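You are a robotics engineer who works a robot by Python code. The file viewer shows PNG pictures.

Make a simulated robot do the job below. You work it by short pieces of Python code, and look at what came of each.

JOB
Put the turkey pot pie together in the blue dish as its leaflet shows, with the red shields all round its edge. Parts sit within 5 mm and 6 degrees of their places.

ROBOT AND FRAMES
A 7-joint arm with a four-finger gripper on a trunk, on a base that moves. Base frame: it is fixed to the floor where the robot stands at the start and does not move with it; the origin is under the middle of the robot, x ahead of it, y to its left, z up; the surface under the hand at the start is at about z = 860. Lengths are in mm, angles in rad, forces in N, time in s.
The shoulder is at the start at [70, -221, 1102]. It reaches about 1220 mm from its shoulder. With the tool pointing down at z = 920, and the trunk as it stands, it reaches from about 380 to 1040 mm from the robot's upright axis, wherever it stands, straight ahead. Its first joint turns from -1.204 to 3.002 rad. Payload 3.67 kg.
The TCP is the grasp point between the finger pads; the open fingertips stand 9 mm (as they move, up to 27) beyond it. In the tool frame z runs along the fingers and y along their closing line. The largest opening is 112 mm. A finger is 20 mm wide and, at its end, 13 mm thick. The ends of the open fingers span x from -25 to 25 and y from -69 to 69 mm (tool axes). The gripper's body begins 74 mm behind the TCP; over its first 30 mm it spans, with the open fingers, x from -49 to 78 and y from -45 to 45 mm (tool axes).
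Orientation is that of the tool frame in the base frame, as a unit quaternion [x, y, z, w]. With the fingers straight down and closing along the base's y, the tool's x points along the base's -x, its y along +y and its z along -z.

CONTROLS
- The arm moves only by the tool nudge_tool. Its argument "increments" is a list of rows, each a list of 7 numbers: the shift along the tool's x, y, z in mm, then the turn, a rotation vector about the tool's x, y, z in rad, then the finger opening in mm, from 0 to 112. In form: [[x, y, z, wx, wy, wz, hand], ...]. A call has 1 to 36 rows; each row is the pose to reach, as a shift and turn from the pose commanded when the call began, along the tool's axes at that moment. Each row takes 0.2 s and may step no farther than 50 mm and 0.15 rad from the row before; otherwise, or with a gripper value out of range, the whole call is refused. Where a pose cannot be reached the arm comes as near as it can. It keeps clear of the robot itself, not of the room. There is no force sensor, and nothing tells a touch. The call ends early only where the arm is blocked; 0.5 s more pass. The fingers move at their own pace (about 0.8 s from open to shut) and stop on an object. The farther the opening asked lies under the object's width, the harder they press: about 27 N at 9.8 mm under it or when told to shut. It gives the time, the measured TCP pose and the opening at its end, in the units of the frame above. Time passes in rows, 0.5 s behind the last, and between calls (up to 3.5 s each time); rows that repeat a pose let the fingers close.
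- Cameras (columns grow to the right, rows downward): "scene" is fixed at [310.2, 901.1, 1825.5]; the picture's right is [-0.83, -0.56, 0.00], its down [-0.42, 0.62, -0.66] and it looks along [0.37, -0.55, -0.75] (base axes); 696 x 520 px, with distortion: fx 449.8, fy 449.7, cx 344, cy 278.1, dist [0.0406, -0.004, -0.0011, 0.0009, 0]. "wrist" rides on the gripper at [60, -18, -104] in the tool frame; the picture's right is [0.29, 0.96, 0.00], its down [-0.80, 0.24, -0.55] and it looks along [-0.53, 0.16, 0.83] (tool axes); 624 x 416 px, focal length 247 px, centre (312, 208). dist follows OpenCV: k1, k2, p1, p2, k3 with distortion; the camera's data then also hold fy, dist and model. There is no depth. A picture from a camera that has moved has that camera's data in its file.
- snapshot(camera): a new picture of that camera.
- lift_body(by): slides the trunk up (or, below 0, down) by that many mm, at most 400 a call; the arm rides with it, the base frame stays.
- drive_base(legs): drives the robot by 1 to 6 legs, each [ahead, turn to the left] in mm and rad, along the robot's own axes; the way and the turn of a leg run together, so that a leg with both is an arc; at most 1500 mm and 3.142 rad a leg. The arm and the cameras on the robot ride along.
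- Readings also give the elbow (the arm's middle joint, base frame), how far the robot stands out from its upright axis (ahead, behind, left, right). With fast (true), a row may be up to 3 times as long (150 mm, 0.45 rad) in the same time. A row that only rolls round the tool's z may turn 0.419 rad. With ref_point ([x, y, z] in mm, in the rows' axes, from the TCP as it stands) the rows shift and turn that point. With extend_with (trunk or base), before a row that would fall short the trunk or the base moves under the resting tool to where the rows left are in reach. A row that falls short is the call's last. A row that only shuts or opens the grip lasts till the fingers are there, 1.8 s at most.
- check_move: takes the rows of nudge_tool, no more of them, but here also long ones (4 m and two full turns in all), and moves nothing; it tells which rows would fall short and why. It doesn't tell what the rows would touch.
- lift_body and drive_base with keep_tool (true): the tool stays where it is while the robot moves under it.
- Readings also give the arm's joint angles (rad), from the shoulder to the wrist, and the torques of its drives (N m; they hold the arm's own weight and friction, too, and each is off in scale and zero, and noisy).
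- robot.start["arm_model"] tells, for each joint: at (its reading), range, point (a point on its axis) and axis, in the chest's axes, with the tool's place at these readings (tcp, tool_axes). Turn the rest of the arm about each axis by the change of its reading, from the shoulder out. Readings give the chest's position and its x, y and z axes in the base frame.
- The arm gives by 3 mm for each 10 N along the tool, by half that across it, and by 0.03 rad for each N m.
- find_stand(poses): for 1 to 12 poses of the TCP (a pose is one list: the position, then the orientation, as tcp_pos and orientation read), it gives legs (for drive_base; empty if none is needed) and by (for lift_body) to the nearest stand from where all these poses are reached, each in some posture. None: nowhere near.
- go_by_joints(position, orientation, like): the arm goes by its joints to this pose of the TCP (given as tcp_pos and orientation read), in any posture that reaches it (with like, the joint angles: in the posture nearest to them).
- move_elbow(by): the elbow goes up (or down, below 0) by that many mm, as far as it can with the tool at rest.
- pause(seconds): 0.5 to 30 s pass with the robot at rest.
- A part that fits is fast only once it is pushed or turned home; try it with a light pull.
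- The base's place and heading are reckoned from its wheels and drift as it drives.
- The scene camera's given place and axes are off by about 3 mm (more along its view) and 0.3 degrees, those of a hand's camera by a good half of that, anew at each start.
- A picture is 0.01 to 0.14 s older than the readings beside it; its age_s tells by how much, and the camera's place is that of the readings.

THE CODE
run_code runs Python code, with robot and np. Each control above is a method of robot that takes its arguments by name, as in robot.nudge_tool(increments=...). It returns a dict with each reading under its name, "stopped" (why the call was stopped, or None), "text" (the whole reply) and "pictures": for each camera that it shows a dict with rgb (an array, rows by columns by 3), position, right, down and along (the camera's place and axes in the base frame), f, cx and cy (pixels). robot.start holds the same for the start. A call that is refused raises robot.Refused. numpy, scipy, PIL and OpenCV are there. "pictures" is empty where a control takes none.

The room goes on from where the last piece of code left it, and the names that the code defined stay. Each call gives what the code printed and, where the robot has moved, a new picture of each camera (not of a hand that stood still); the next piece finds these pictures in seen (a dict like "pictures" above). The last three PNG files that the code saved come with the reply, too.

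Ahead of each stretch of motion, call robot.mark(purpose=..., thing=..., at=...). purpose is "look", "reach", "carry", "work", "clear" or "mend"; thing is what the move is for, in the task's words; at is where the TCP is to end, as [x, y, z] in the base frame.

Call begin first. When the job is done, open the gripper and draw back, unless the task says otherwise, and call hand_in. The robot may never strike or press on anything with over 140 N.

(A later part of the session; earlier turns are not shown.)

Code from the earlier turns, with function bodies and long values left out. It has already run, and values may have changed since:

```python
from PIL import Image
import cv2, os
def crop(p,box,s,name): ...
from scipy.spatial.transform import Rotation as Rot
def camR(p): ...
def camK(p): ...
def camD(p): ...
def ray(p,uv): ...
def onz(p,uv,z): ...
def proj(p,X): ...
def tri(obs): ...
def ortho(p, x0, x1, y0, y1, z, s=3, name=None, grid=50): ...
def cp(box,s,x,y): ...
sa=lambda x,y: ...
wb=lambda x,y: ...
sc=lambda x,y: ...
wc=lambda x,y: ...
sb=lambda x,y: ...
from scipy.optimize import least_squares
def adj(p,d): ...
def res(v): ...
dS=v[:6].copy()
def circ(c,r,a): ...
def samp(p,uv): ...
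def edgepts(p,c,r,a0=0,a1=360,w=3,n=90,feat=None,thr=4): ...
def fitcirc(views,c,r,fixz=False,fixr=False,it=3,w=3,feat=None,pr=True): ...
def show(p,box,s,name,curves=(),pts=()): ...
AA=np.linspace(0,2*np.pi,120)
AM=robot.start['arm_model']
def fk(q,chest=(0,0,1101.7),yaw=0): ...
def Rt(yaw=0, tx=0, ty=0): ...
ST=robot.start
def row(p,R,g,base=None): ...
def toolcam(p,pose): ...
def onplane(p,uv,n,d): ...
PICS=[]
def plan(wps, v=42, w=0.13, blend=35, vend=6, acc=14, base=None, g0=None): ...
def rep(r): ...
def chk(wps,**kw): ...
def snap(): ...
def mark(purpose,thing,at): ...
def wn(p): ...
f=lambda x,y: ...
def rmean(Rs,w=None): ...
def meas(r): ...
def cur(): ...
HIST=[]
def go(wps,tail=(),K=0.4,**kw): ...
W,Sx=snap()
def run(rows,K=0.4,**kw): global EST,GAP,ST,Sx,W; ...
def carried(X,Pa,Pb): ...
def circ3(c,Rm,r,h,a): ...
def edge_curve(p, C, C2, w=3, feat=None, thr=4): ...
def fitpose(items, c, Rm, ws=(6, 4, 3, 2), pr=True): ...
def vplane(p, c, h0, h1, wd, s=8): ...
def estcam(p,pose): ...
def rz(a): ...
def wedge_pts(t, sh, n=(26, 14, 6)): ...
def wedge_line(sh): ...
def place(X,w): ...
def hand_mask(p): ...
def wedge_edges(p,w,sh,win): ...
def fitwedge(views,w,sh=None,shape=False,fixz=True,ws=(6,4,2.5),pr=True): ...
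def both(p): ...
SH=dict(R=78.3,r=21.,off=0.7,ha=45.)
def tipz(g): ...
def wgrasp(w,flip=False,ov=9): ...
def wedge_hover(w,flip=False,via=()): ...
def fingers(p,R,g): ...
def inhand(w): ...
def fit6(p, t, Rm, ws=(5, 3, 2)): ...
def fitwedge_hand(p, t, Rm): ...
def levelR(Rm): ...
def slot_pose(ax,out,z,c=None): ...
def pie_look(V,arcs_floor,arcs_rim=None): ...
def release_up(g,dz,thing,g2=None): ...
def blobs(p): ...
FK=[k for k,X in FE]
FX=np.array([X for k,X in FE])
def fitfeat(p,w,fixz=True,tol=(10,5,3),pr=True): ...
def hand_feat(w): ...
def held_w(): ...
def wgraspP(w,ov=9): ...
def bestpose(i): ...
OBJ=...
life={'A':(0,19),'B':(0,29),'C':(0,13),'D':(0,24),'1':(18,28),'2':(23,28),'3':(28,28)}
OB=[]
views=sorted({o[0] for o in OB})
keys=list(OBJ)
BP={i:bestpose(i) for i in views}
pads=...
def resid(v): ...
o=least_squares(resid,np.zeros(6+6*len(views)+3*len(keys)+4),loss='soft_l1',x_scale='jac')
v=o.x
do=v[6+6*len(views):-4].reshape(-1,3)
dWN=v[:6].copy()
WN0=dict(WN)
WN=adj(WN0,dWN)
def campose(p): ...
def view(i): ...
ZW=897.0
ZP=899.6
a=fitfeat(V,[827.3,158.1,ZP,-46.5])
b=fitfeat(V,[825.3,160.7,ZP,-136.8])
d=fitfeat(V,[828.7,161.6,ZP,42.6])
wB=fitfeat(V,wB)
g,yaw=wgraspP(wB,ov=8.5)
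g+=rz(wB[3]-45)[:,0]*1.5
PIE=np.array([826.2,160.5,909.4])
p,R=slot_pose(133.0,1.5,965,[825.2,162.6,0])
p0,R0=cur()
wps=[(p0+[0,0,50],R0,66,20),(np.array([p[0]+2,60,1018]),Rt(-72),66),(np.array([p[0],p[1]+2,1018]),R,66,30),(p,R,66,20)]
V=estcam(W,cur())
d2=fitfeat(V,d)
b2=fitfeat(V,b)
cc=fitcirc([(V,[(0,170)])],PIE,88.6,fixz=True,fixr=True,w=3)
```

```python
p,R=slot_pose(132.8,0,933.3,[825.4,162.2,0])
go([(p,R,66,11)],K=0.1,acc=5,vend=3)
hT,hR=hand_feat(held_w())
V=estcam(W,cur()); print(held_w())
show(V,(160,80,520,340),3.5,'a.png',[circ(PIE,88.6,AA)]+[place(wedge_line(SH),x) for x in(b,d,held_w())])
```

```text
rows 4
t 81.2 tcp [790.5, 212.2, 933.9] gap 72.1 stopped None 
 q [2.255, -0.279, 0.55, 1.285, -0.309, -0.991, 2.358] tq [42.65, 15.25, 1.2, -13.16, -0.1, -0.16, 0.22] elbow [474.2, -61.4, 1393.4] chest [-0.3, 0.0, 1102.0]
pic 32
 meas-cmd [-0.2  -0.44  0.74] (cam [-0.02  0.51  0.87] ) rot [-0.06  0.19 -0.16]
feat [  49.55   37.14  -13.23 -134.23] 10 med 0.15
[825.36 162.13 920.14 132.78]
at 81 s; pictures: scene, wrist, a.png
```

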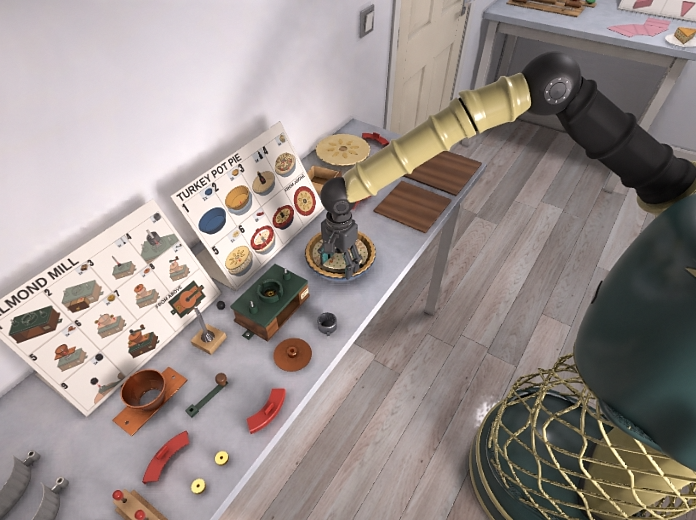

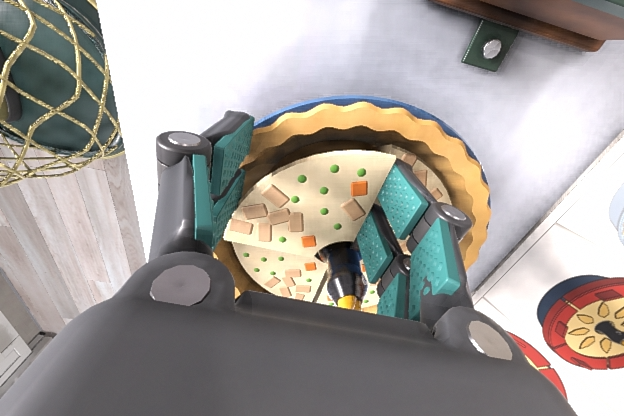

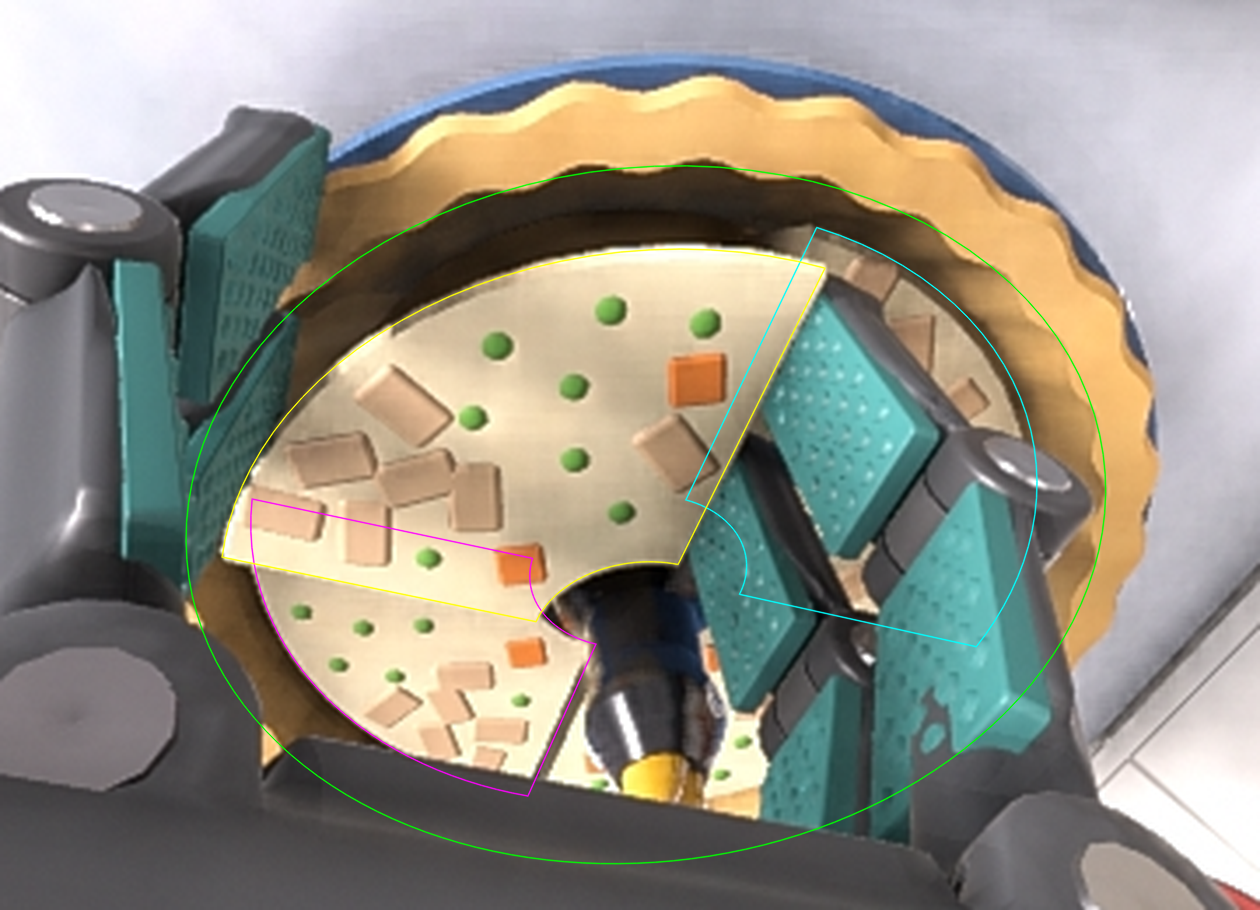

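```python
release_up(86,72,'filling wedge')
V=estcam(W,cur()); V33=V
a2=fitfeat(V,a,tol=(4,3,2)); b2=fitfeat(V,b,tol=(4,3,2)); d2=fitfeat(V,d,tol=(4,3,2)); e2=fitfeat(V,[825.3,162,ZP,133],tol=(6,3,2))
cc=fitcirc([(V,[(-40,230)])],PIE,88.6,fixz=True,w=3)
show(V,(200,50,460,290),4.5,'a.png',[circ(cc[0],88.6,AA)]+[place(wedge_line(SH),x) for x in(a2,b2,d2,e2)])
```

```text
t 83.1 tcp [791.8, 213.0, 1005.2] gap 85.6 stopped None 
 q [2.325, -0.26, 0.581, 1.257, -0.297, -1.087, 2.347] tq [43.12, 16.33, 1.92, -15.23, 0.16, -0.09, 0.19] elbow [451.8, -66.5, 1420.8] chest [0.6, -0.0, 1102.9]
pic 33
 meas-cmd [0.83 0.34 0.2 ] (cam [0.71 1.23 0.58] ) rot [-0.41  0.01 -0.03]
feat [826.48 160.11 899.6  -47.54] 4 med 0.18
feat [ 823.55  161.8   899.6  -136.68] 10 med 0.21
feat [826.78 162.29 899.6   42.54] 5 med 0.08
feat [823.94 161.96 899.6  133.54] 10 med 0.15
c [823.93 161.64 909.4 ] r 87.6 med px 0.75 [88]
at 83 s; pictures: scene, wrist, a.png
```

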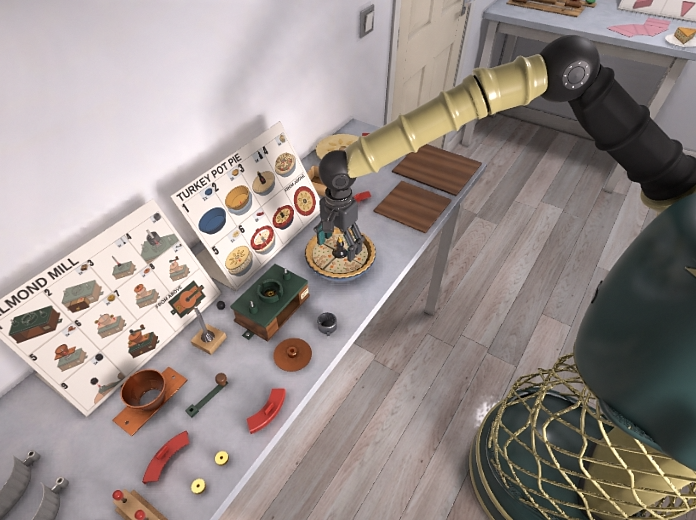

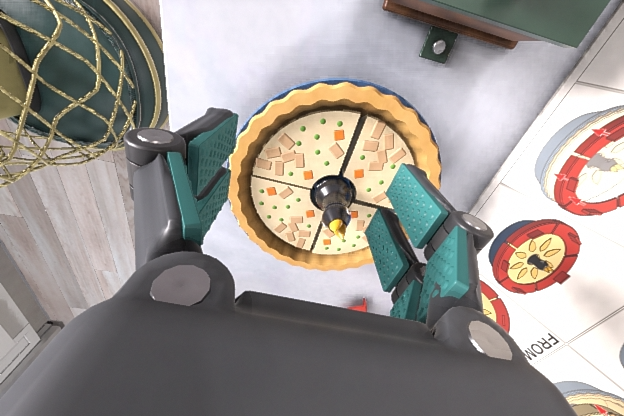

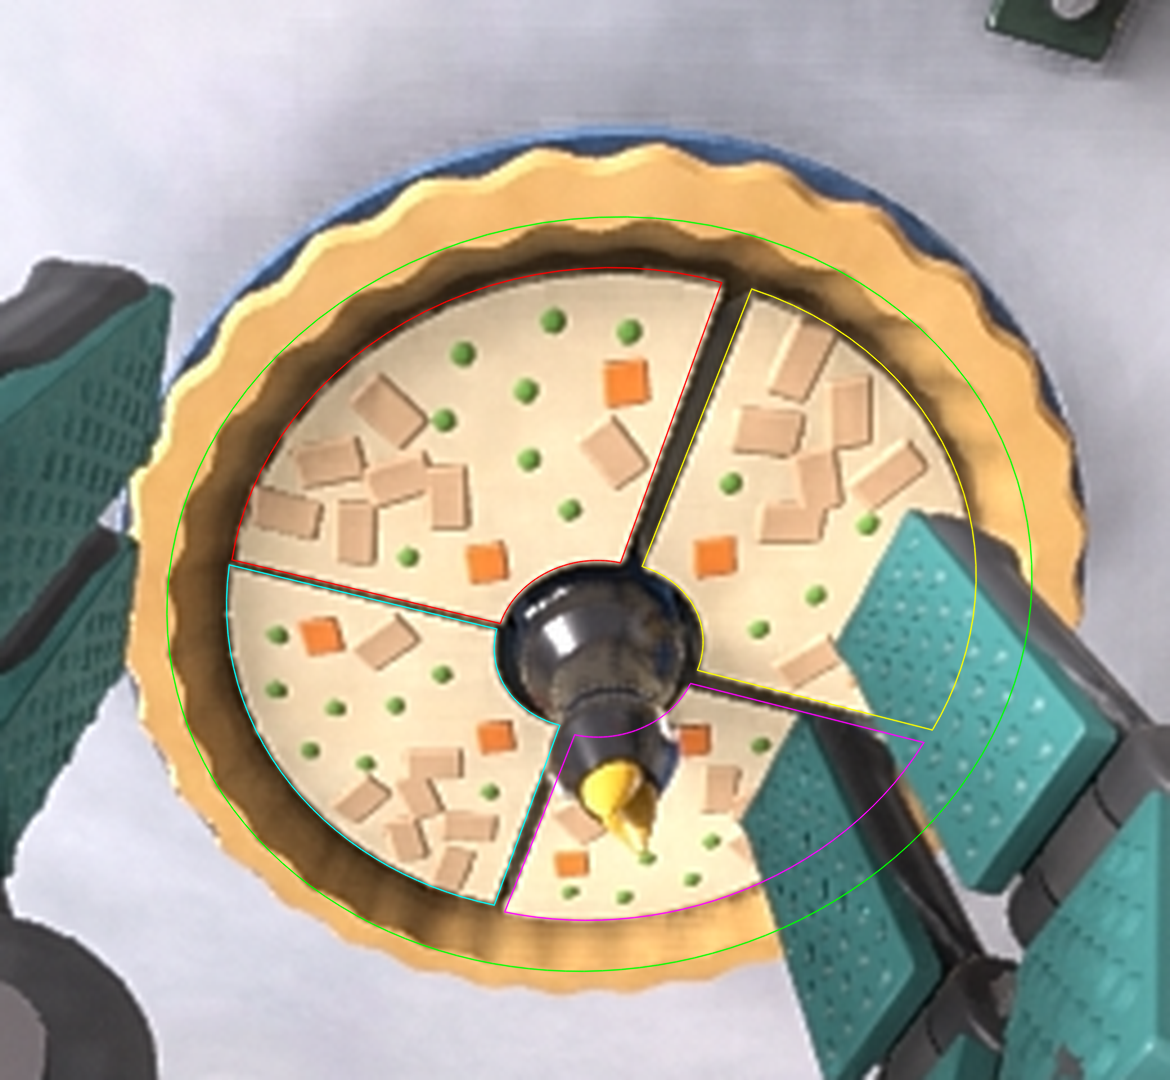

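```python
LID=np.array([1125,-292,889.])
ims=[]
for i in(8,13,24,25):
    V_=view(i); u=proj(V_,circ(LID,112,AA)); x0,y0=np.maximum(u.min(0),0).astype(int); x1,y1=np.minimum(u.max(0),[624,416]).astype(int); print(i,x0,y0,x1,y1)
show(view(8),(0,70,300,310),4,'a.png',[circ(LID,100,AA),circ(LID,16,AA)])
show(view(25),(480,170,624,350),6,'b.png',[circ(LID,100,AA),circ(LID,16,AA)])
show(view(14),(500,300,624,400),8,'c.png',[circ(LID,100,AA),circ(LID,16,AA)])
```

```text
8 0 67 290 316
13 486 269 624 371
24 474 174 624 331
25 502 212 624 377
at 83 s; pictures: a.png, b.png, c.png
```

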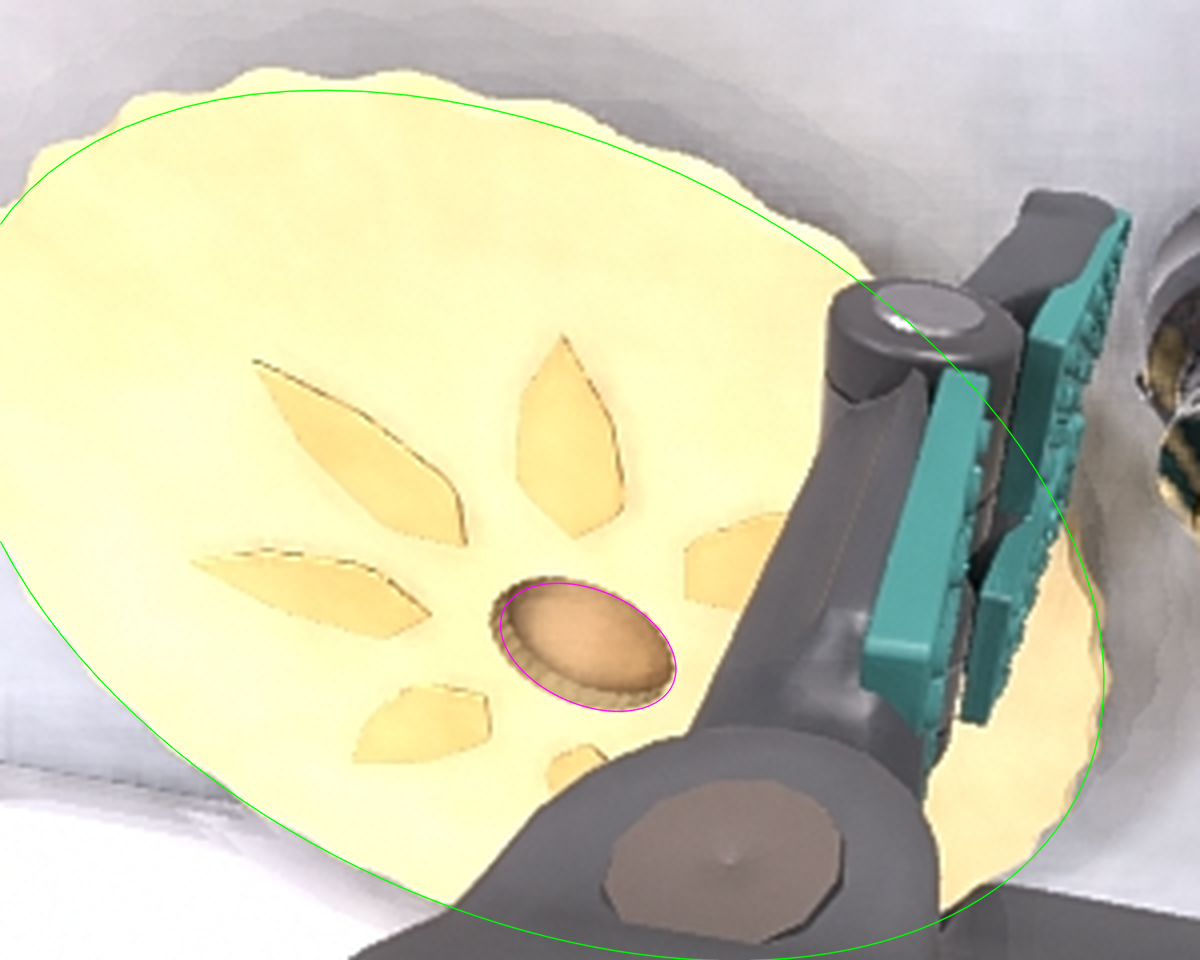

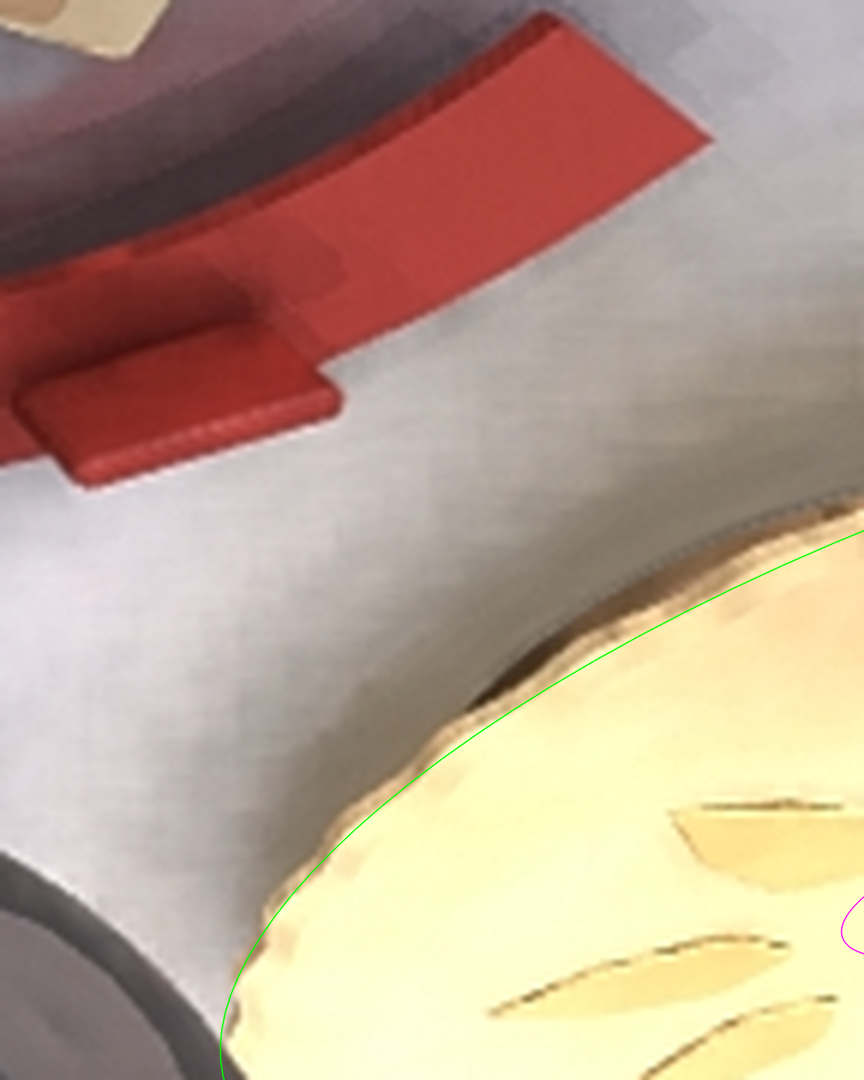

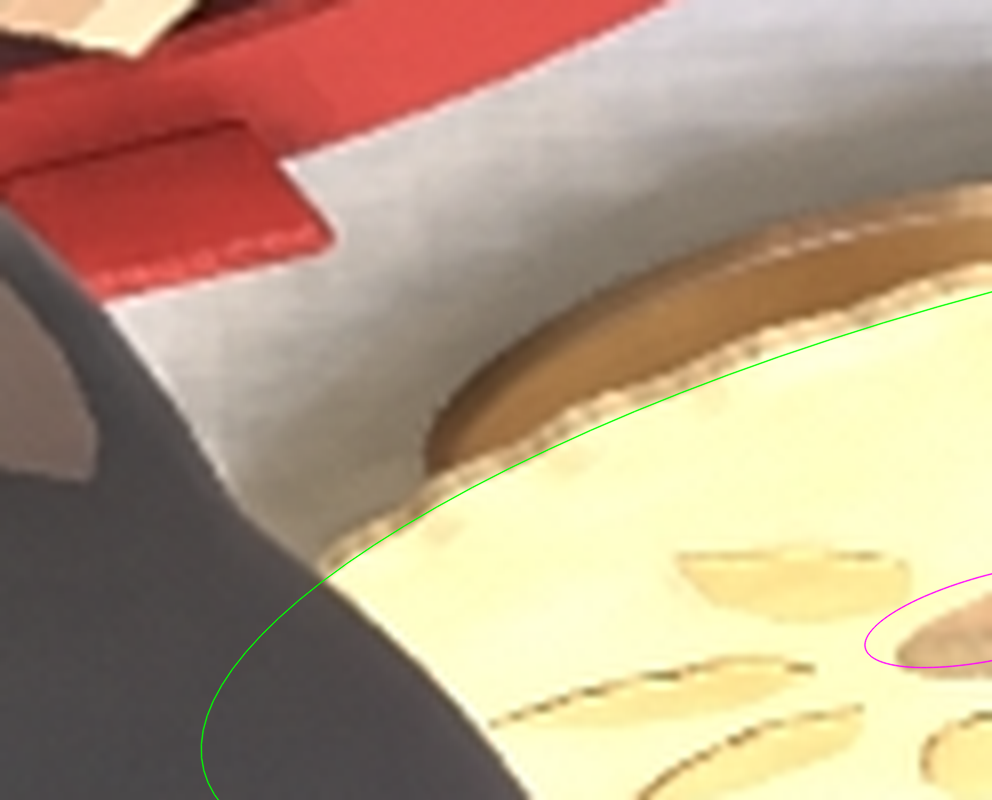

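```python
h=fitcirc([(view(8),[(0,360)]),(view(13),[(0,360)]),(view(24),[(0,360)]),(view(14),[(0,360)]),(view(0),[(90,270)])],[1124.5,-292,890.5],16,w=3,feat=[-.33,-.33,-.33])
LID=h[0].copy()
# underside edge of the hole's far wall, and the stand's foot
def zfit(V_,c,r,a0,a1,z0,w=2,feat=None):
    e=edgepts(V_,[c[0],c[1],z0],r,a0,a1,w=w,n=20,feat=feat)
    o=least_squares(lambda z:np.hypot(*(onz(V_,e,z[0])[:,:2]-c[:2]).T)-r,[z0],loss='cauchy'); return o.x[0].round(2),len(e)
print('hole bottom',zfit(view(8),LID,h[1],-90,0,LID[2]-5),zfit(view(24),LID,h[1],0,70,LID[2]-5))
def rfit(V_,c,a0,a1,r0,z,w=3,feat=None):
    e=edgepts(V_,[c[0],c[1],z],r0,a0,a1,w=w,n=30,feat=feat); rr=np.hypot(*(onz(V_,e,z)[:,:2]-c[:2]).T); return np.percentile(rr,[10,50,90]).round(1)
print('rim',rfit(view(8),LID,150,270,100,LID[2]),rfit(view(24),LID,-60,60,100,LID[2]),rfit(view(7),LID,-120,-40,100,LID[2]),rfit(view(7),LID,40,100,100,LID[2]))
print('foot',[np.hypot(*(onz(view(14),cp((500,300),8,*q),859)[:2]-LID[:2])) for q in((550,335),(700,255),(950,185))])
ortho(view(8),1010,1240,-410,-180,LID[2],4,'a.png',20)
crop(PICS[20][0],(470,280,624,416),7,'b.png')
crop(PICS[30][0],(0,160,180,400),4.5,'c.png')
```

```text
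c [1121.2  -291.16  891.93] r 16.2 med px 0.22 [120, 120, 120, 42, 60]
hole bottom (np.float64(887.45), 20) (np.float64(887.01), 20)
rim [ 99.   99.5 100.9] [ 95.3  96.2 100.6] [98.1 98.8 99.5] [96.4 97.7 98.9]
foot [np.float64(46.27553025025381), np.float64(48.509030203530244), np.float64(51.315367064478856)]
at 83 s; pictures: a.png, b.png, c.png
```

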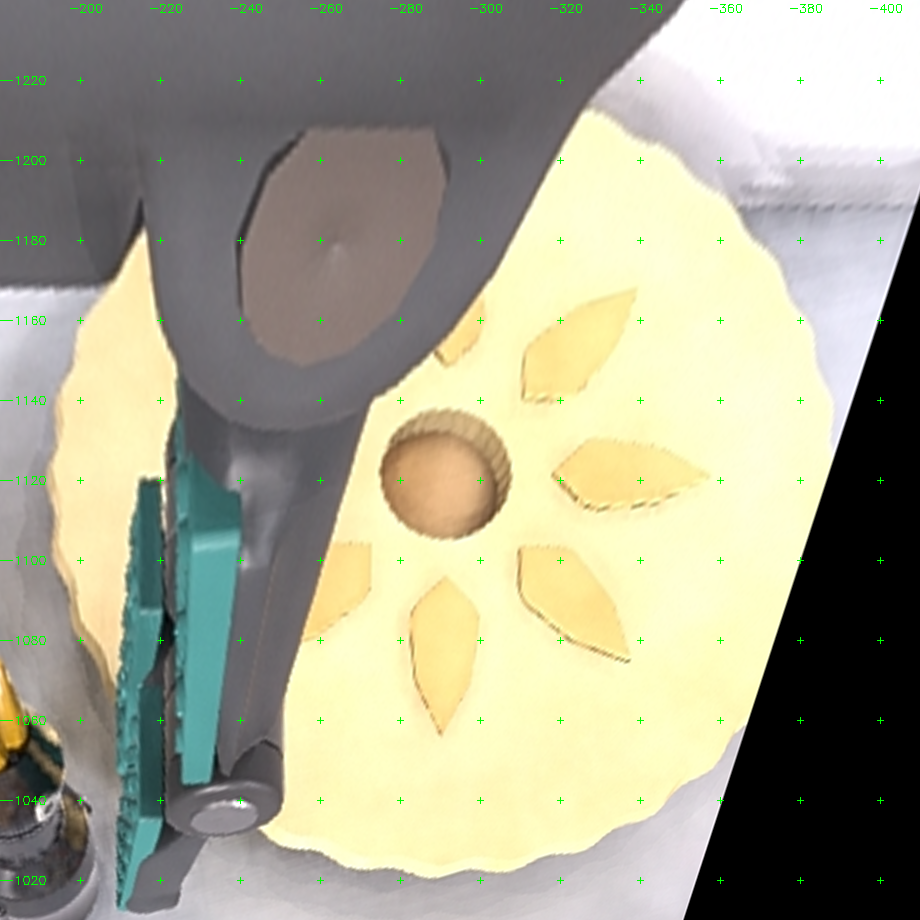

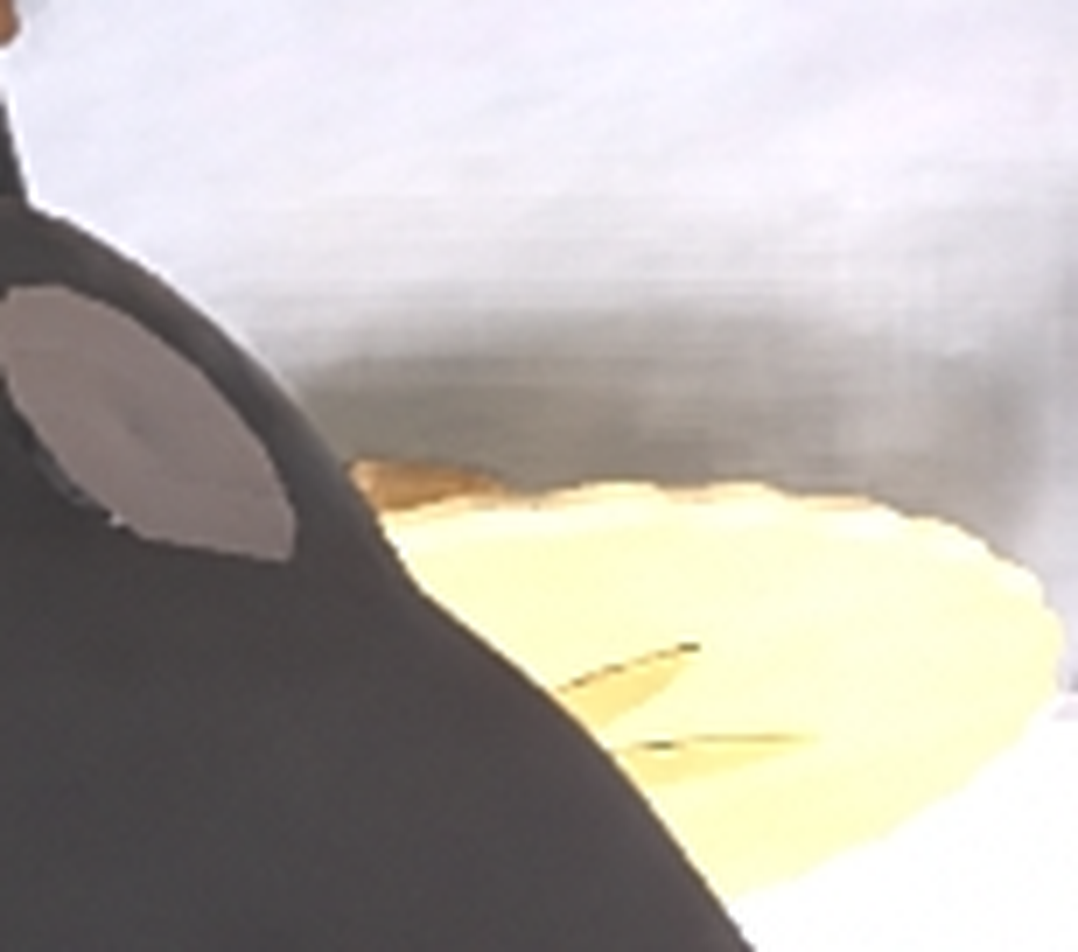

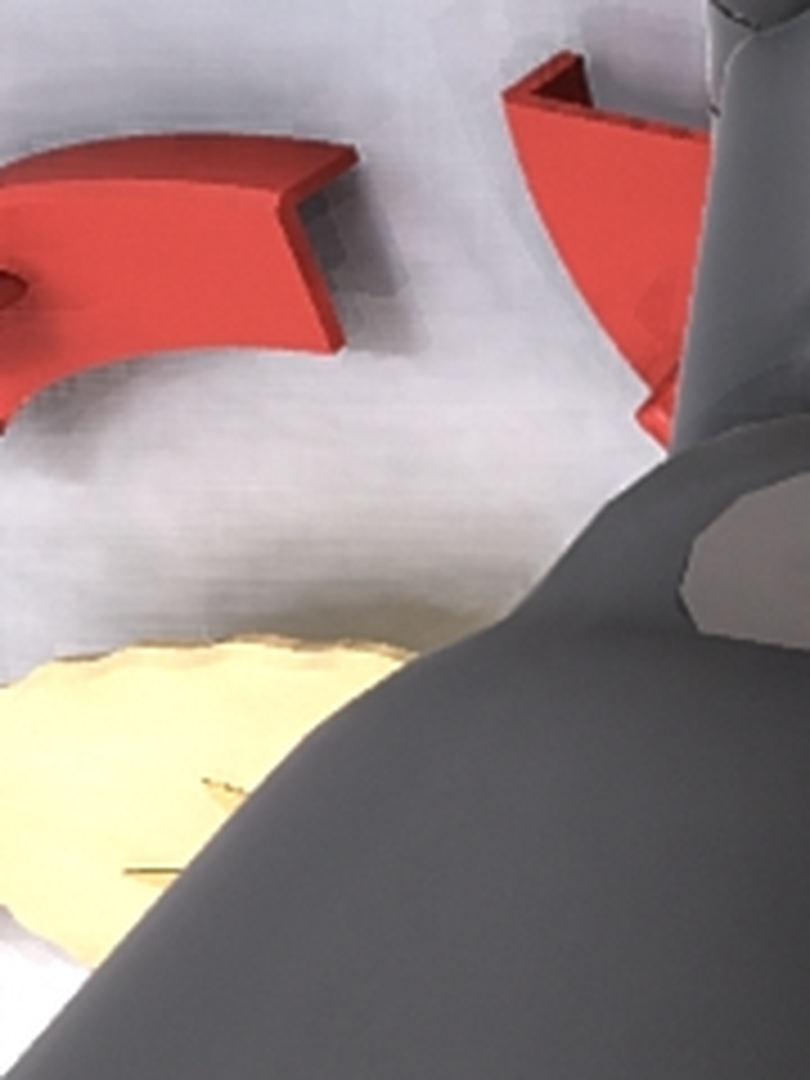

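```python
def toolview(p,x,y0=-80,y1=80,z0=-110,z1=40,s=5):
    Y,Z=np.meshgrid(np.arange(y0,y1,1/s),np.arange(z1,z0,-1/s))
    uv=proj(WN,np.c_[np.full(Y.size,x),Y.ravel(),Z.ravel()]).astype(np.float32).reshape(Y.shape+(2,))
    im=np.ascontiguousarray(cv2.remap(p['rgb'],uv[...,0],uv[...,1],cv2.INTER_CUBIC))
    for z in np.arange(z0,z1,10):
        cv2.putText(im,str(int(z)),(0,int((z1-z)*s)+4),0,0.4,(0,255,0),1)
        for y in np.arange(y0,y1,10): cv2.drawMarker(im,(int((y-y0)*s),int((z1-z)*s)),(0,255,0),0,5,1)
    for y in np.arange(y0,y1,10): cv2.putText(im,str(int(y)),(int((y-y0)*s)-8,12),0,0.4,(0,255,0),1)
    return im
Image.fromarray(np.hstack([toolview(PICS[4][0],25,-60,60,s=6),toolview(PICS[10][0],25,-60,60,s=6)])).save('a.png')
def boxlines(p,R,x0,x1,y0,y1,z0,z1):
    c=np.array([[x0,y0,z0],[x1,y0,z0],[x1,y1,z0],[x0,y1,z0],[x0,y0,z0],[x0,y0,z1],[x1,y0,z1],[x1,y1,z1],[x0,y1,z1],[x0,y0,z1]],float)
    return c@R.T+p
ims=[]
for i in(26,21,16):
    p,R=bestpose(i); s_=adj(PICS[i][1],dS); u=proj(s_,p-R[:,2]*100).astype(int)
    ims.append(show(s_,(u[0]-35,u[1]-62,u[0]+35,u[1]+55),7,None,[boxlines(p,R,-30,30,-45,45,-74,-150),np.array([[0,0,27],[0,0,-221]])@R.T+p]))
Image.fromarray(np.hstack(ims)).save('b.png')
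```

```text
at 83 s; pictures: a.png, b.png
```

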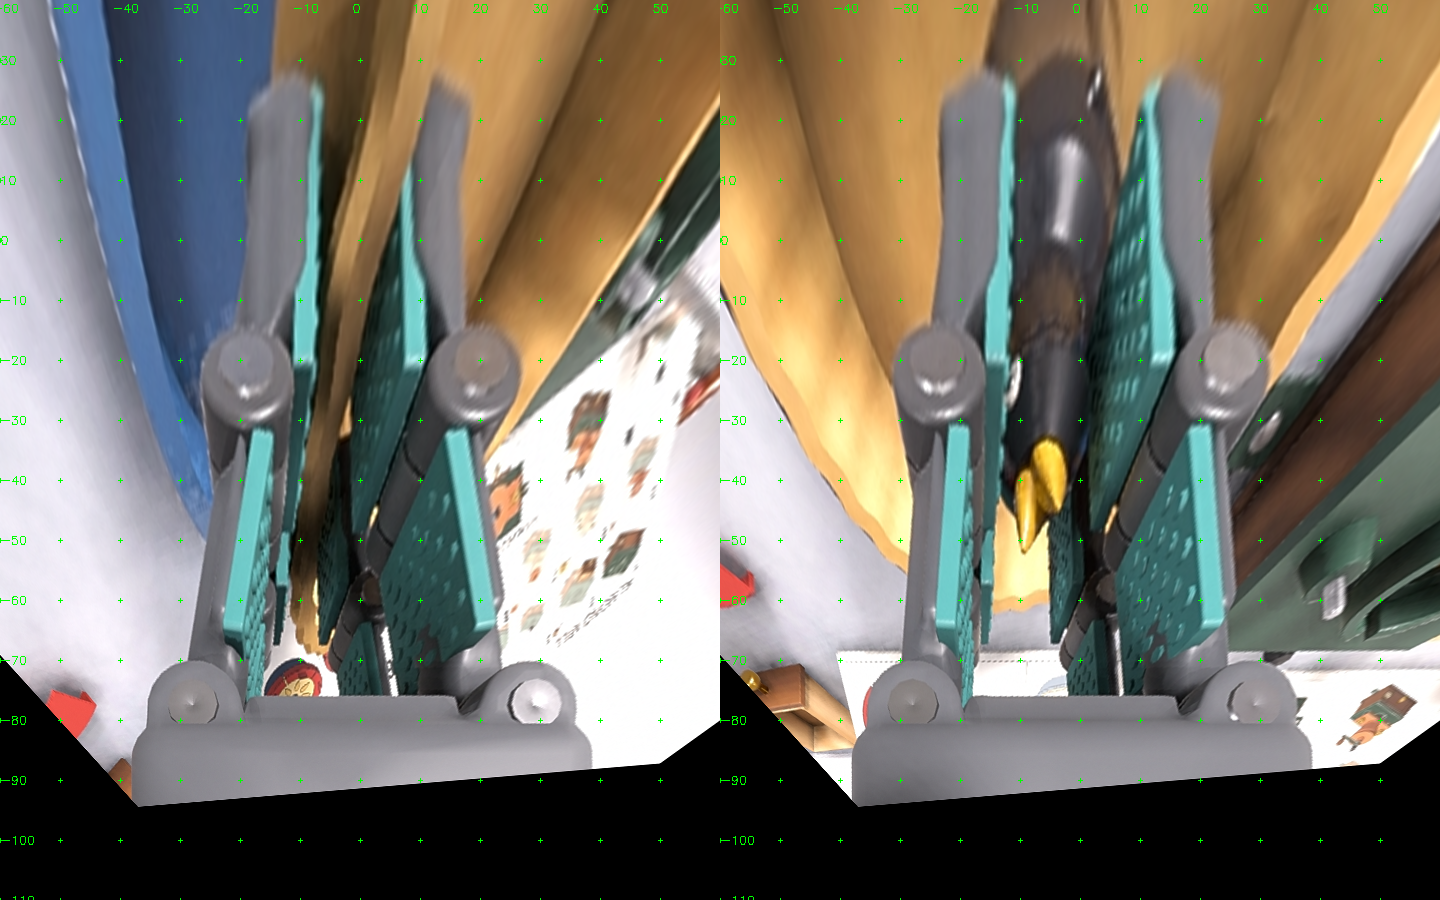

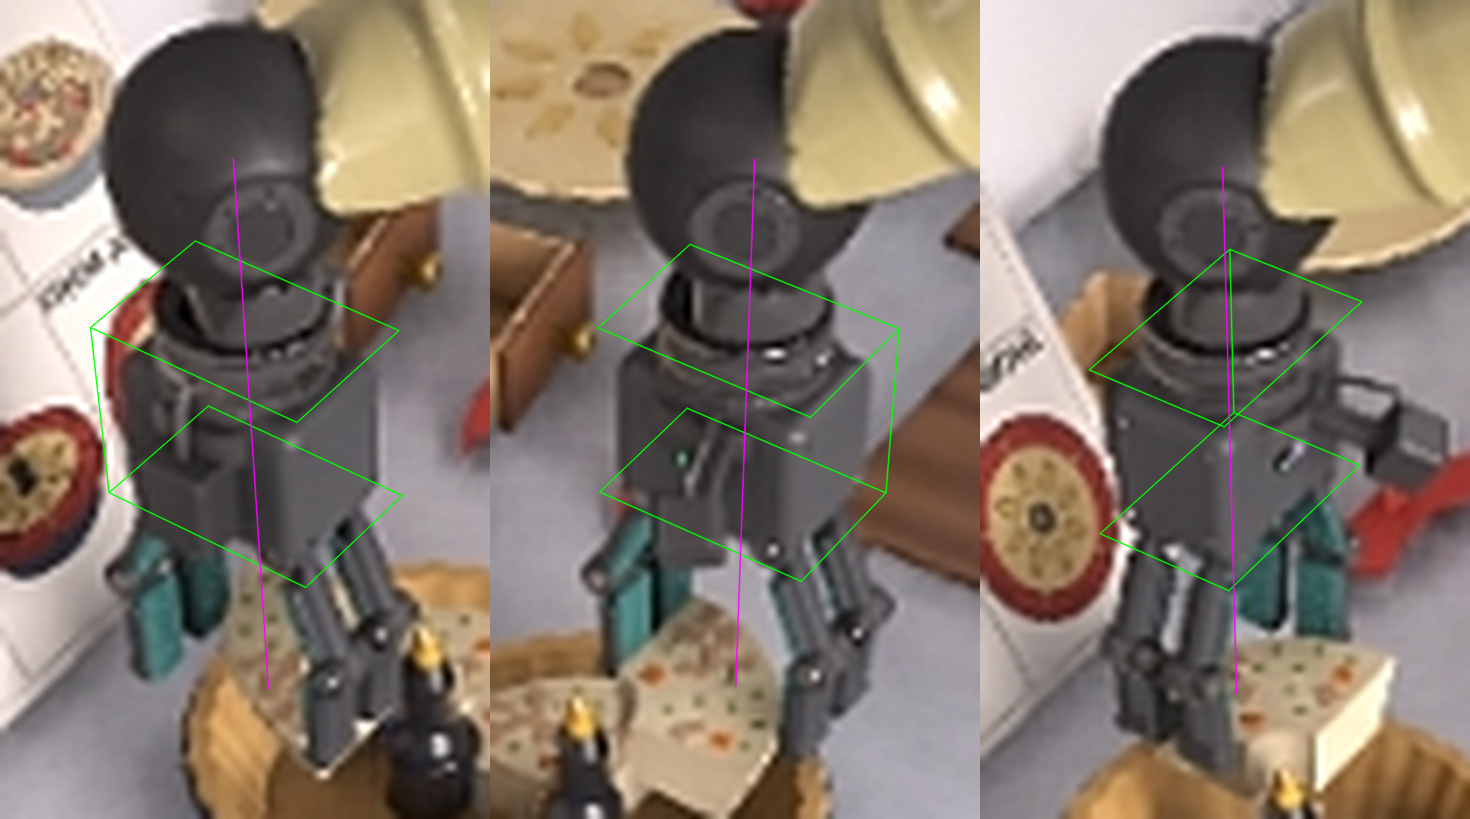

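```python
def Rh(psi,al):
    s,a=np.radians([psi,al]); z=np.array([np.cos(a)*np.cos(s),np.cos(a)*np.sin(s),-np.sin(a)]); y=np.array([np.sin(a)*np.cos(s),np.sin(a)*np.sin(s),np.cos(a)])
    return np.c_[np.cross(y,z),y,z]
PS=-8.; Rg=Rh(PS,12); hdir=rz(PS)[:,0]
LID=np.array([1121.2,-291.2,891.8])
Gp=LID-hdir*(98.5-12)+[0,0,-2.4+0.7]
gl=Gp-Rg[:,2]*15
pre=gl-Rg[:,2]*45+[0,0,4]
print(gl,pre)
wps=[(np.array([850,20,1030]),Rh(-4,62),50),(np.array([945,-240,985]),Rh(PS,16),26),(pre,Rg,22,22)]
chk(wps,blend=70)
pl=PIE-rz(35)[:,0]*101+[0,0,20]
print(robot.check_move(increments=[row(p_,R_,22) for p_,R_,*_ in wps+[(gl,Rg),(gl+[-30,0,100],Rh(PS,4)),(pl+[0,0,70],Rh(35,4)),(pl,Rh(35,4)),(pl+[0,0,12],Rh(35,32))]])['text'])
```

```text
[1021.01 -277.12  893.22] [ 977.42 -270.99  906.57]
18 would fall short: row 9, 10, 11, 12, 13, 14, 15, 16, 17, 18 (row 9: the arm would meet the robot's body; short by 39.0 mm and 0.105 rad; another posture of the arm reaches the last pose; with extend_with the robot looks for a place from which the rows are in reach)
would fall short: row 2, 3, 4, 5, 6, 7, 8 (row 2: joint 5, 7 at its end (1 is at the shoulder); short by 12.0 mm and 0.052 rad; another posture of the arm reaches the last pose; with extend_with the robot looks for a place from which the rows are in reach)
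at 83 s; pictures: scene, wrist
```

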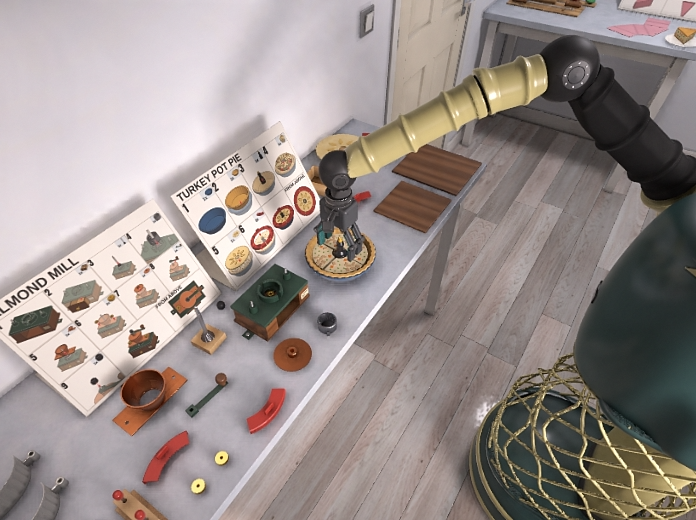

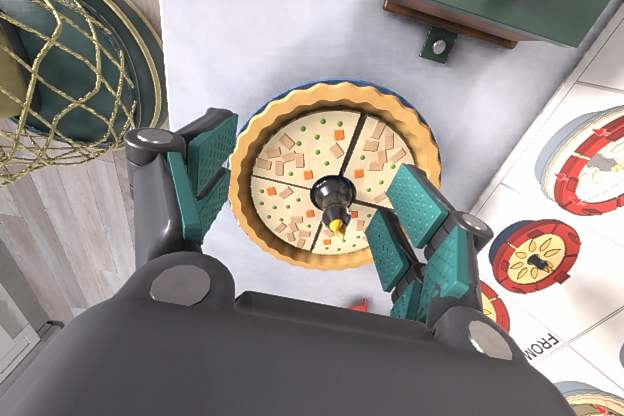

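```python
LIM=np.array(AM['range'])
def ik(p,R,q0,wq=0.5,chest=None,yaw=0,qpref=None):
    chest=np.array(ST['chest position']) if chest is None else chest
    qpref=q0 if qpref is None else qpref
    def f(q):
        t,Rr,_,_=fk(q,chest,yaw); return np.r_[t-p,Rot.from_matrix(Rr@R.T).as_rotvec()*300,(q-qpref)*wq]
    o=least_squares(f,np.clip(q0,LIM[:,0]+.01,LIM[:,1]-.01),bounds=(LIM[:,0],LIM[:,1])); return o.x,np.abs(o.fun[:6]).max()
q0=np.array(ST['joint angles'])
mid=np.array([950,-255,975.])
for nm,p_,R_ in(('mid',mid,Rh(PS,16)),('pre',pre,Rg),('grasp',gl,Rg),('place35',pl,Rh(35,4)),('place-10',PIE-rz(-10)[:,0]*101+[0,0,20],Rh(-10,4))):
    q,e=ik(p_,R_,np.array([2.2,0.05,0,1.5,0,0.7,1.57])); print(nm,q,round(e,2),'elbow',fk(q)[2][3])
qm,_=ik(mid,Rh(PS,16),np.array([2.2,0.05,0,1.5,0,0.7,1.57]))
for s in np.linspace(0,1,9):
    q=q0+(qm-q0)*s; t,R_,_,_=fk(q); print(q,t,R_[:,2])
```

```text
mid [ 2.33 -0.04 -0.04  1.82  0.17  0.78  1.54] 0.0 elbow [ 470.93 -203.78 1434.4 ]
pre [ 2.17  0.01 -0.03  1.72  0.14  0.91  1.53] 0.0 elbow [ 518.97 -224.97 1366.49]
grasp [ 2.11  0.01 -0.04  1.59  0.14  0.84  1.53] 0.0 elbow [ 535.55 -229.05 1335.99]
place35 [ 2.27 -0.15  0.34  2.12 -0.27  1.31  1.45] 0.0 elbow [ 483.39 -131.43 1406.32]
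place-10 [ 2.24 -0.4   0.66  1.91  0.86  1.53  1.15] 0.0 elbow [ 455.66    2.68 1371.71]
[ 2.33 -0.26  0.58  1.26 -0.3  -1.09  2.35] [ 791.71  213.71 1005.43] [ 0.   -0.01 -1.  ]
[ 2.33 -0.23  0.5   1.33 -0.24 -0.85  2.25] [827.72 187.72 978.47] [ 0.12  0.1  -0.99]
[ 2.33 -0.2   0.43  1.4  -0.18 -0.62  2.15] [863.63 152.7  958.27] [ 0.25  0.18 -0.95]
[ 2.33 -0.18  0.35  1.47 -0.12 -0.39  2.04] [897.7  107.5  944.86] [ 0.39  0.23 -0.89]
[ 2.33 -0.15  0.27  1.54 -0.06 -0.16  1.94] [927.58  51.6  938.14] [ 0.54  0.24 -0.81]
[ 2.33 -0.12  0.19  1.61 -0.01  0.08  1.84] [950.46 -14.61 937.96] [ 0.69  0.2  -0.7 ]
[ 2.33 -0.09  0.12  1.68  0.05  0.31  1.74] [963.41 -89.68 944.07] [ 0.81  0.12 -0.58]
[ 2.33 -0.06  0.04  1.75  0.11  0.54  1.64] [ 963.73 -171.03  956.16] [ 0.9   0.   -0.43]
[ 2.33 -0.04 -0.04  1.82  0.17  0.78  1.54] [ 949.4 -255.   973.8] [ 0.95 -0.13 -0.28]
at 83 s; pictures: none, as the robot has not moved
```

```python
from scipy.interpolate import CubicSpline,PchipInterpolator
def jpath(q0,q1,pts,chest=None,yaw=0,n=200):
    # wrist joints run straight from q0 to q1; the shoulder and elbow put the TCP on a smooth line through pts
    pts=np.array(pts,float); d=np.r_[0,np.cumsum(np.linalg.norm(np.diff(pts,axis=0),axis=1))]; C=CubicSpline(d/d[-1],pts,bc_type='natural')
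    out=[];Q=[];q=q0.copy(); chest=np.array(ST['chest position']) if chest is None else chest
    for s in np.linspace(0,1,n//5+1):
        ql=q0+(q1-q0)*s
        o=least_squares(lambda x:np.r_[fk(np.r_[x,ql[4:]],chest,yaw)[0]-C(s),(x-ql[:4])*[1,1,20,1]],q[:4]); q=np.r_[o.x,ql[4:]]
        t,R_,_,_=fk(q,chest,yaw); out.append((t,R_));Q.append(q)
    return out,np.array(Q)
qp,_=ik(pre,Rg,np.array([2.2,0.05,0,1.5,0,0.7,1.57]))
qm,_=ik(np.array([962,-262,965.]),Rh(PS,14),qp)
path,Q=jpath(q0,qm,[fk(q0,ST['chest position'])[0],[850,90,1025],[925,-130,1010],[962,-262,965]])
wps=[(t,R_,86+(24-86)*(i+1)/40) for i,(t,R_) in enumerate(path[1:])]+[(pre,Rg,22,20)]
print(Q[::5]); print(np.array([t for t,_ in path])[::5])
chk(wps,blend=20)
rows=plan(wps,blend=20)
print(robot.check_move(increments=rows+[row(p_,R_,22) for p_,R_,*_ in [(gl,Rg),(gl+[-30,0,100],Rh(PS,4)),(pl+[0,0,70],Rh(35,4)),(pl,Rh(35,4)),(pl+[0,0,12],Rh(35,32))]])['text'])
```

```text
[[ 2.33 -0.26  0.58  1.26 -0.3  -1.09  2.35]
 [ 2.4  -0.18  0.5   1.4  -0.24 -0.85  2.24]
 [ 2.45 -0.11  0.43  1.52 -0.18 -0.61  2.14]
 [ 2.48 -0.05  0.35  1.62 -0.13 -0.37  2.04]
 [ 2.5  -0.    0.28  1.71 -0.07 -0.13  1.93]
 [ 2.49  0.02  0.2   1.77 -0.01  0.1   1.83]
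 [ 2.46  0.02  0.12  1.81  0.05  0.34  1.73]
 [ 2.39  0.01  0.05  1.82  0.1   0.58  1.62]
 [ 2.29 -0.01 -0.03  1.79  0.16  0.82  1.52]]
[[ 792.31  213.71 1006.63]
 [ 820.07  156.47 1016.47]
 [ 846.49   98.27 1024.21]
 [ 870.44   38.35 1027.89]
 [ 891.92  -22.76 1026.52]
 [ 911.36  -84.04 1019.49]
 [ 929.18 -144.47 1006.18]
 [ 945.88 -203.6   987.1 ]
 [ 962.   -262.    965.  ]]
18 every row is in reach
every row is in reach
at 83 s; pictures: scene, wrist
```

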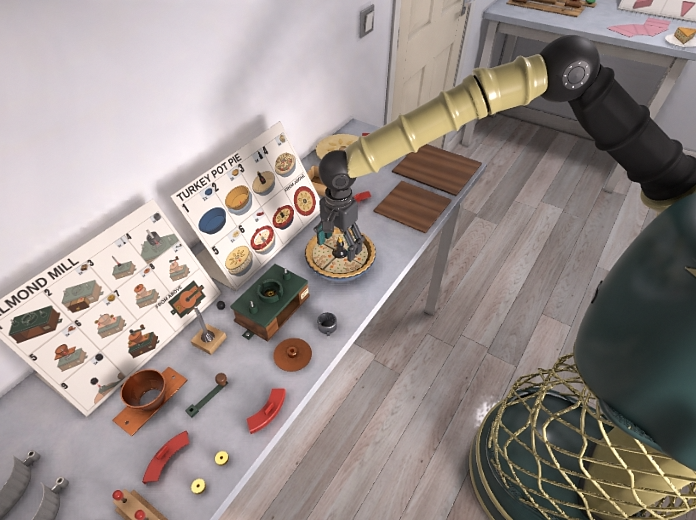

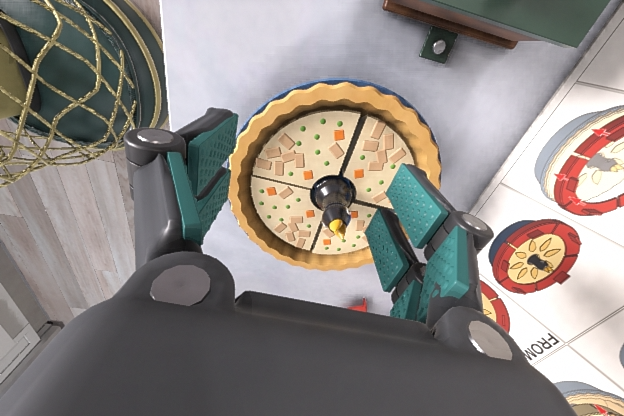

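```python
mark('reach','top crust (lid)',gl)
run(rows,K=0.15)
V=estcam(W,cur()); V34=V
cs=[circ(LID,98.5,AA),circ(LID-[0,0,4.8],98.5,AA),circ([LID[0],LID[1],859],50,AA),circ(LID,16.2,AA)]
show(V,(200,0,460,320),3.5,'a.png',cs); show(Sx,(300,90,470,230),6,'b.png',cs[:1])
```

```text
t 87.2 tcp [978.4, -271.2, 907.1] gap 22.4 stopped None 
 q [2.15, -0.176, -0.209, 1.716, 0.138, 0.881, 1.782] tq [47.05, 2.92, -7.7, -10.13, 0.35, 1.48, 0.15] elbow [521.0, -138.7, 1352.9] chest [0.2, -0.1, 1102.5]
pic 34
 meas-cmd [0.24 0.17 0.72] (cam [-0.5   0.54  0.91] ) rot [-0.13 -0.14 -0.08]
at 87 s; pictures: scene, wrist, a.png, b.png
```

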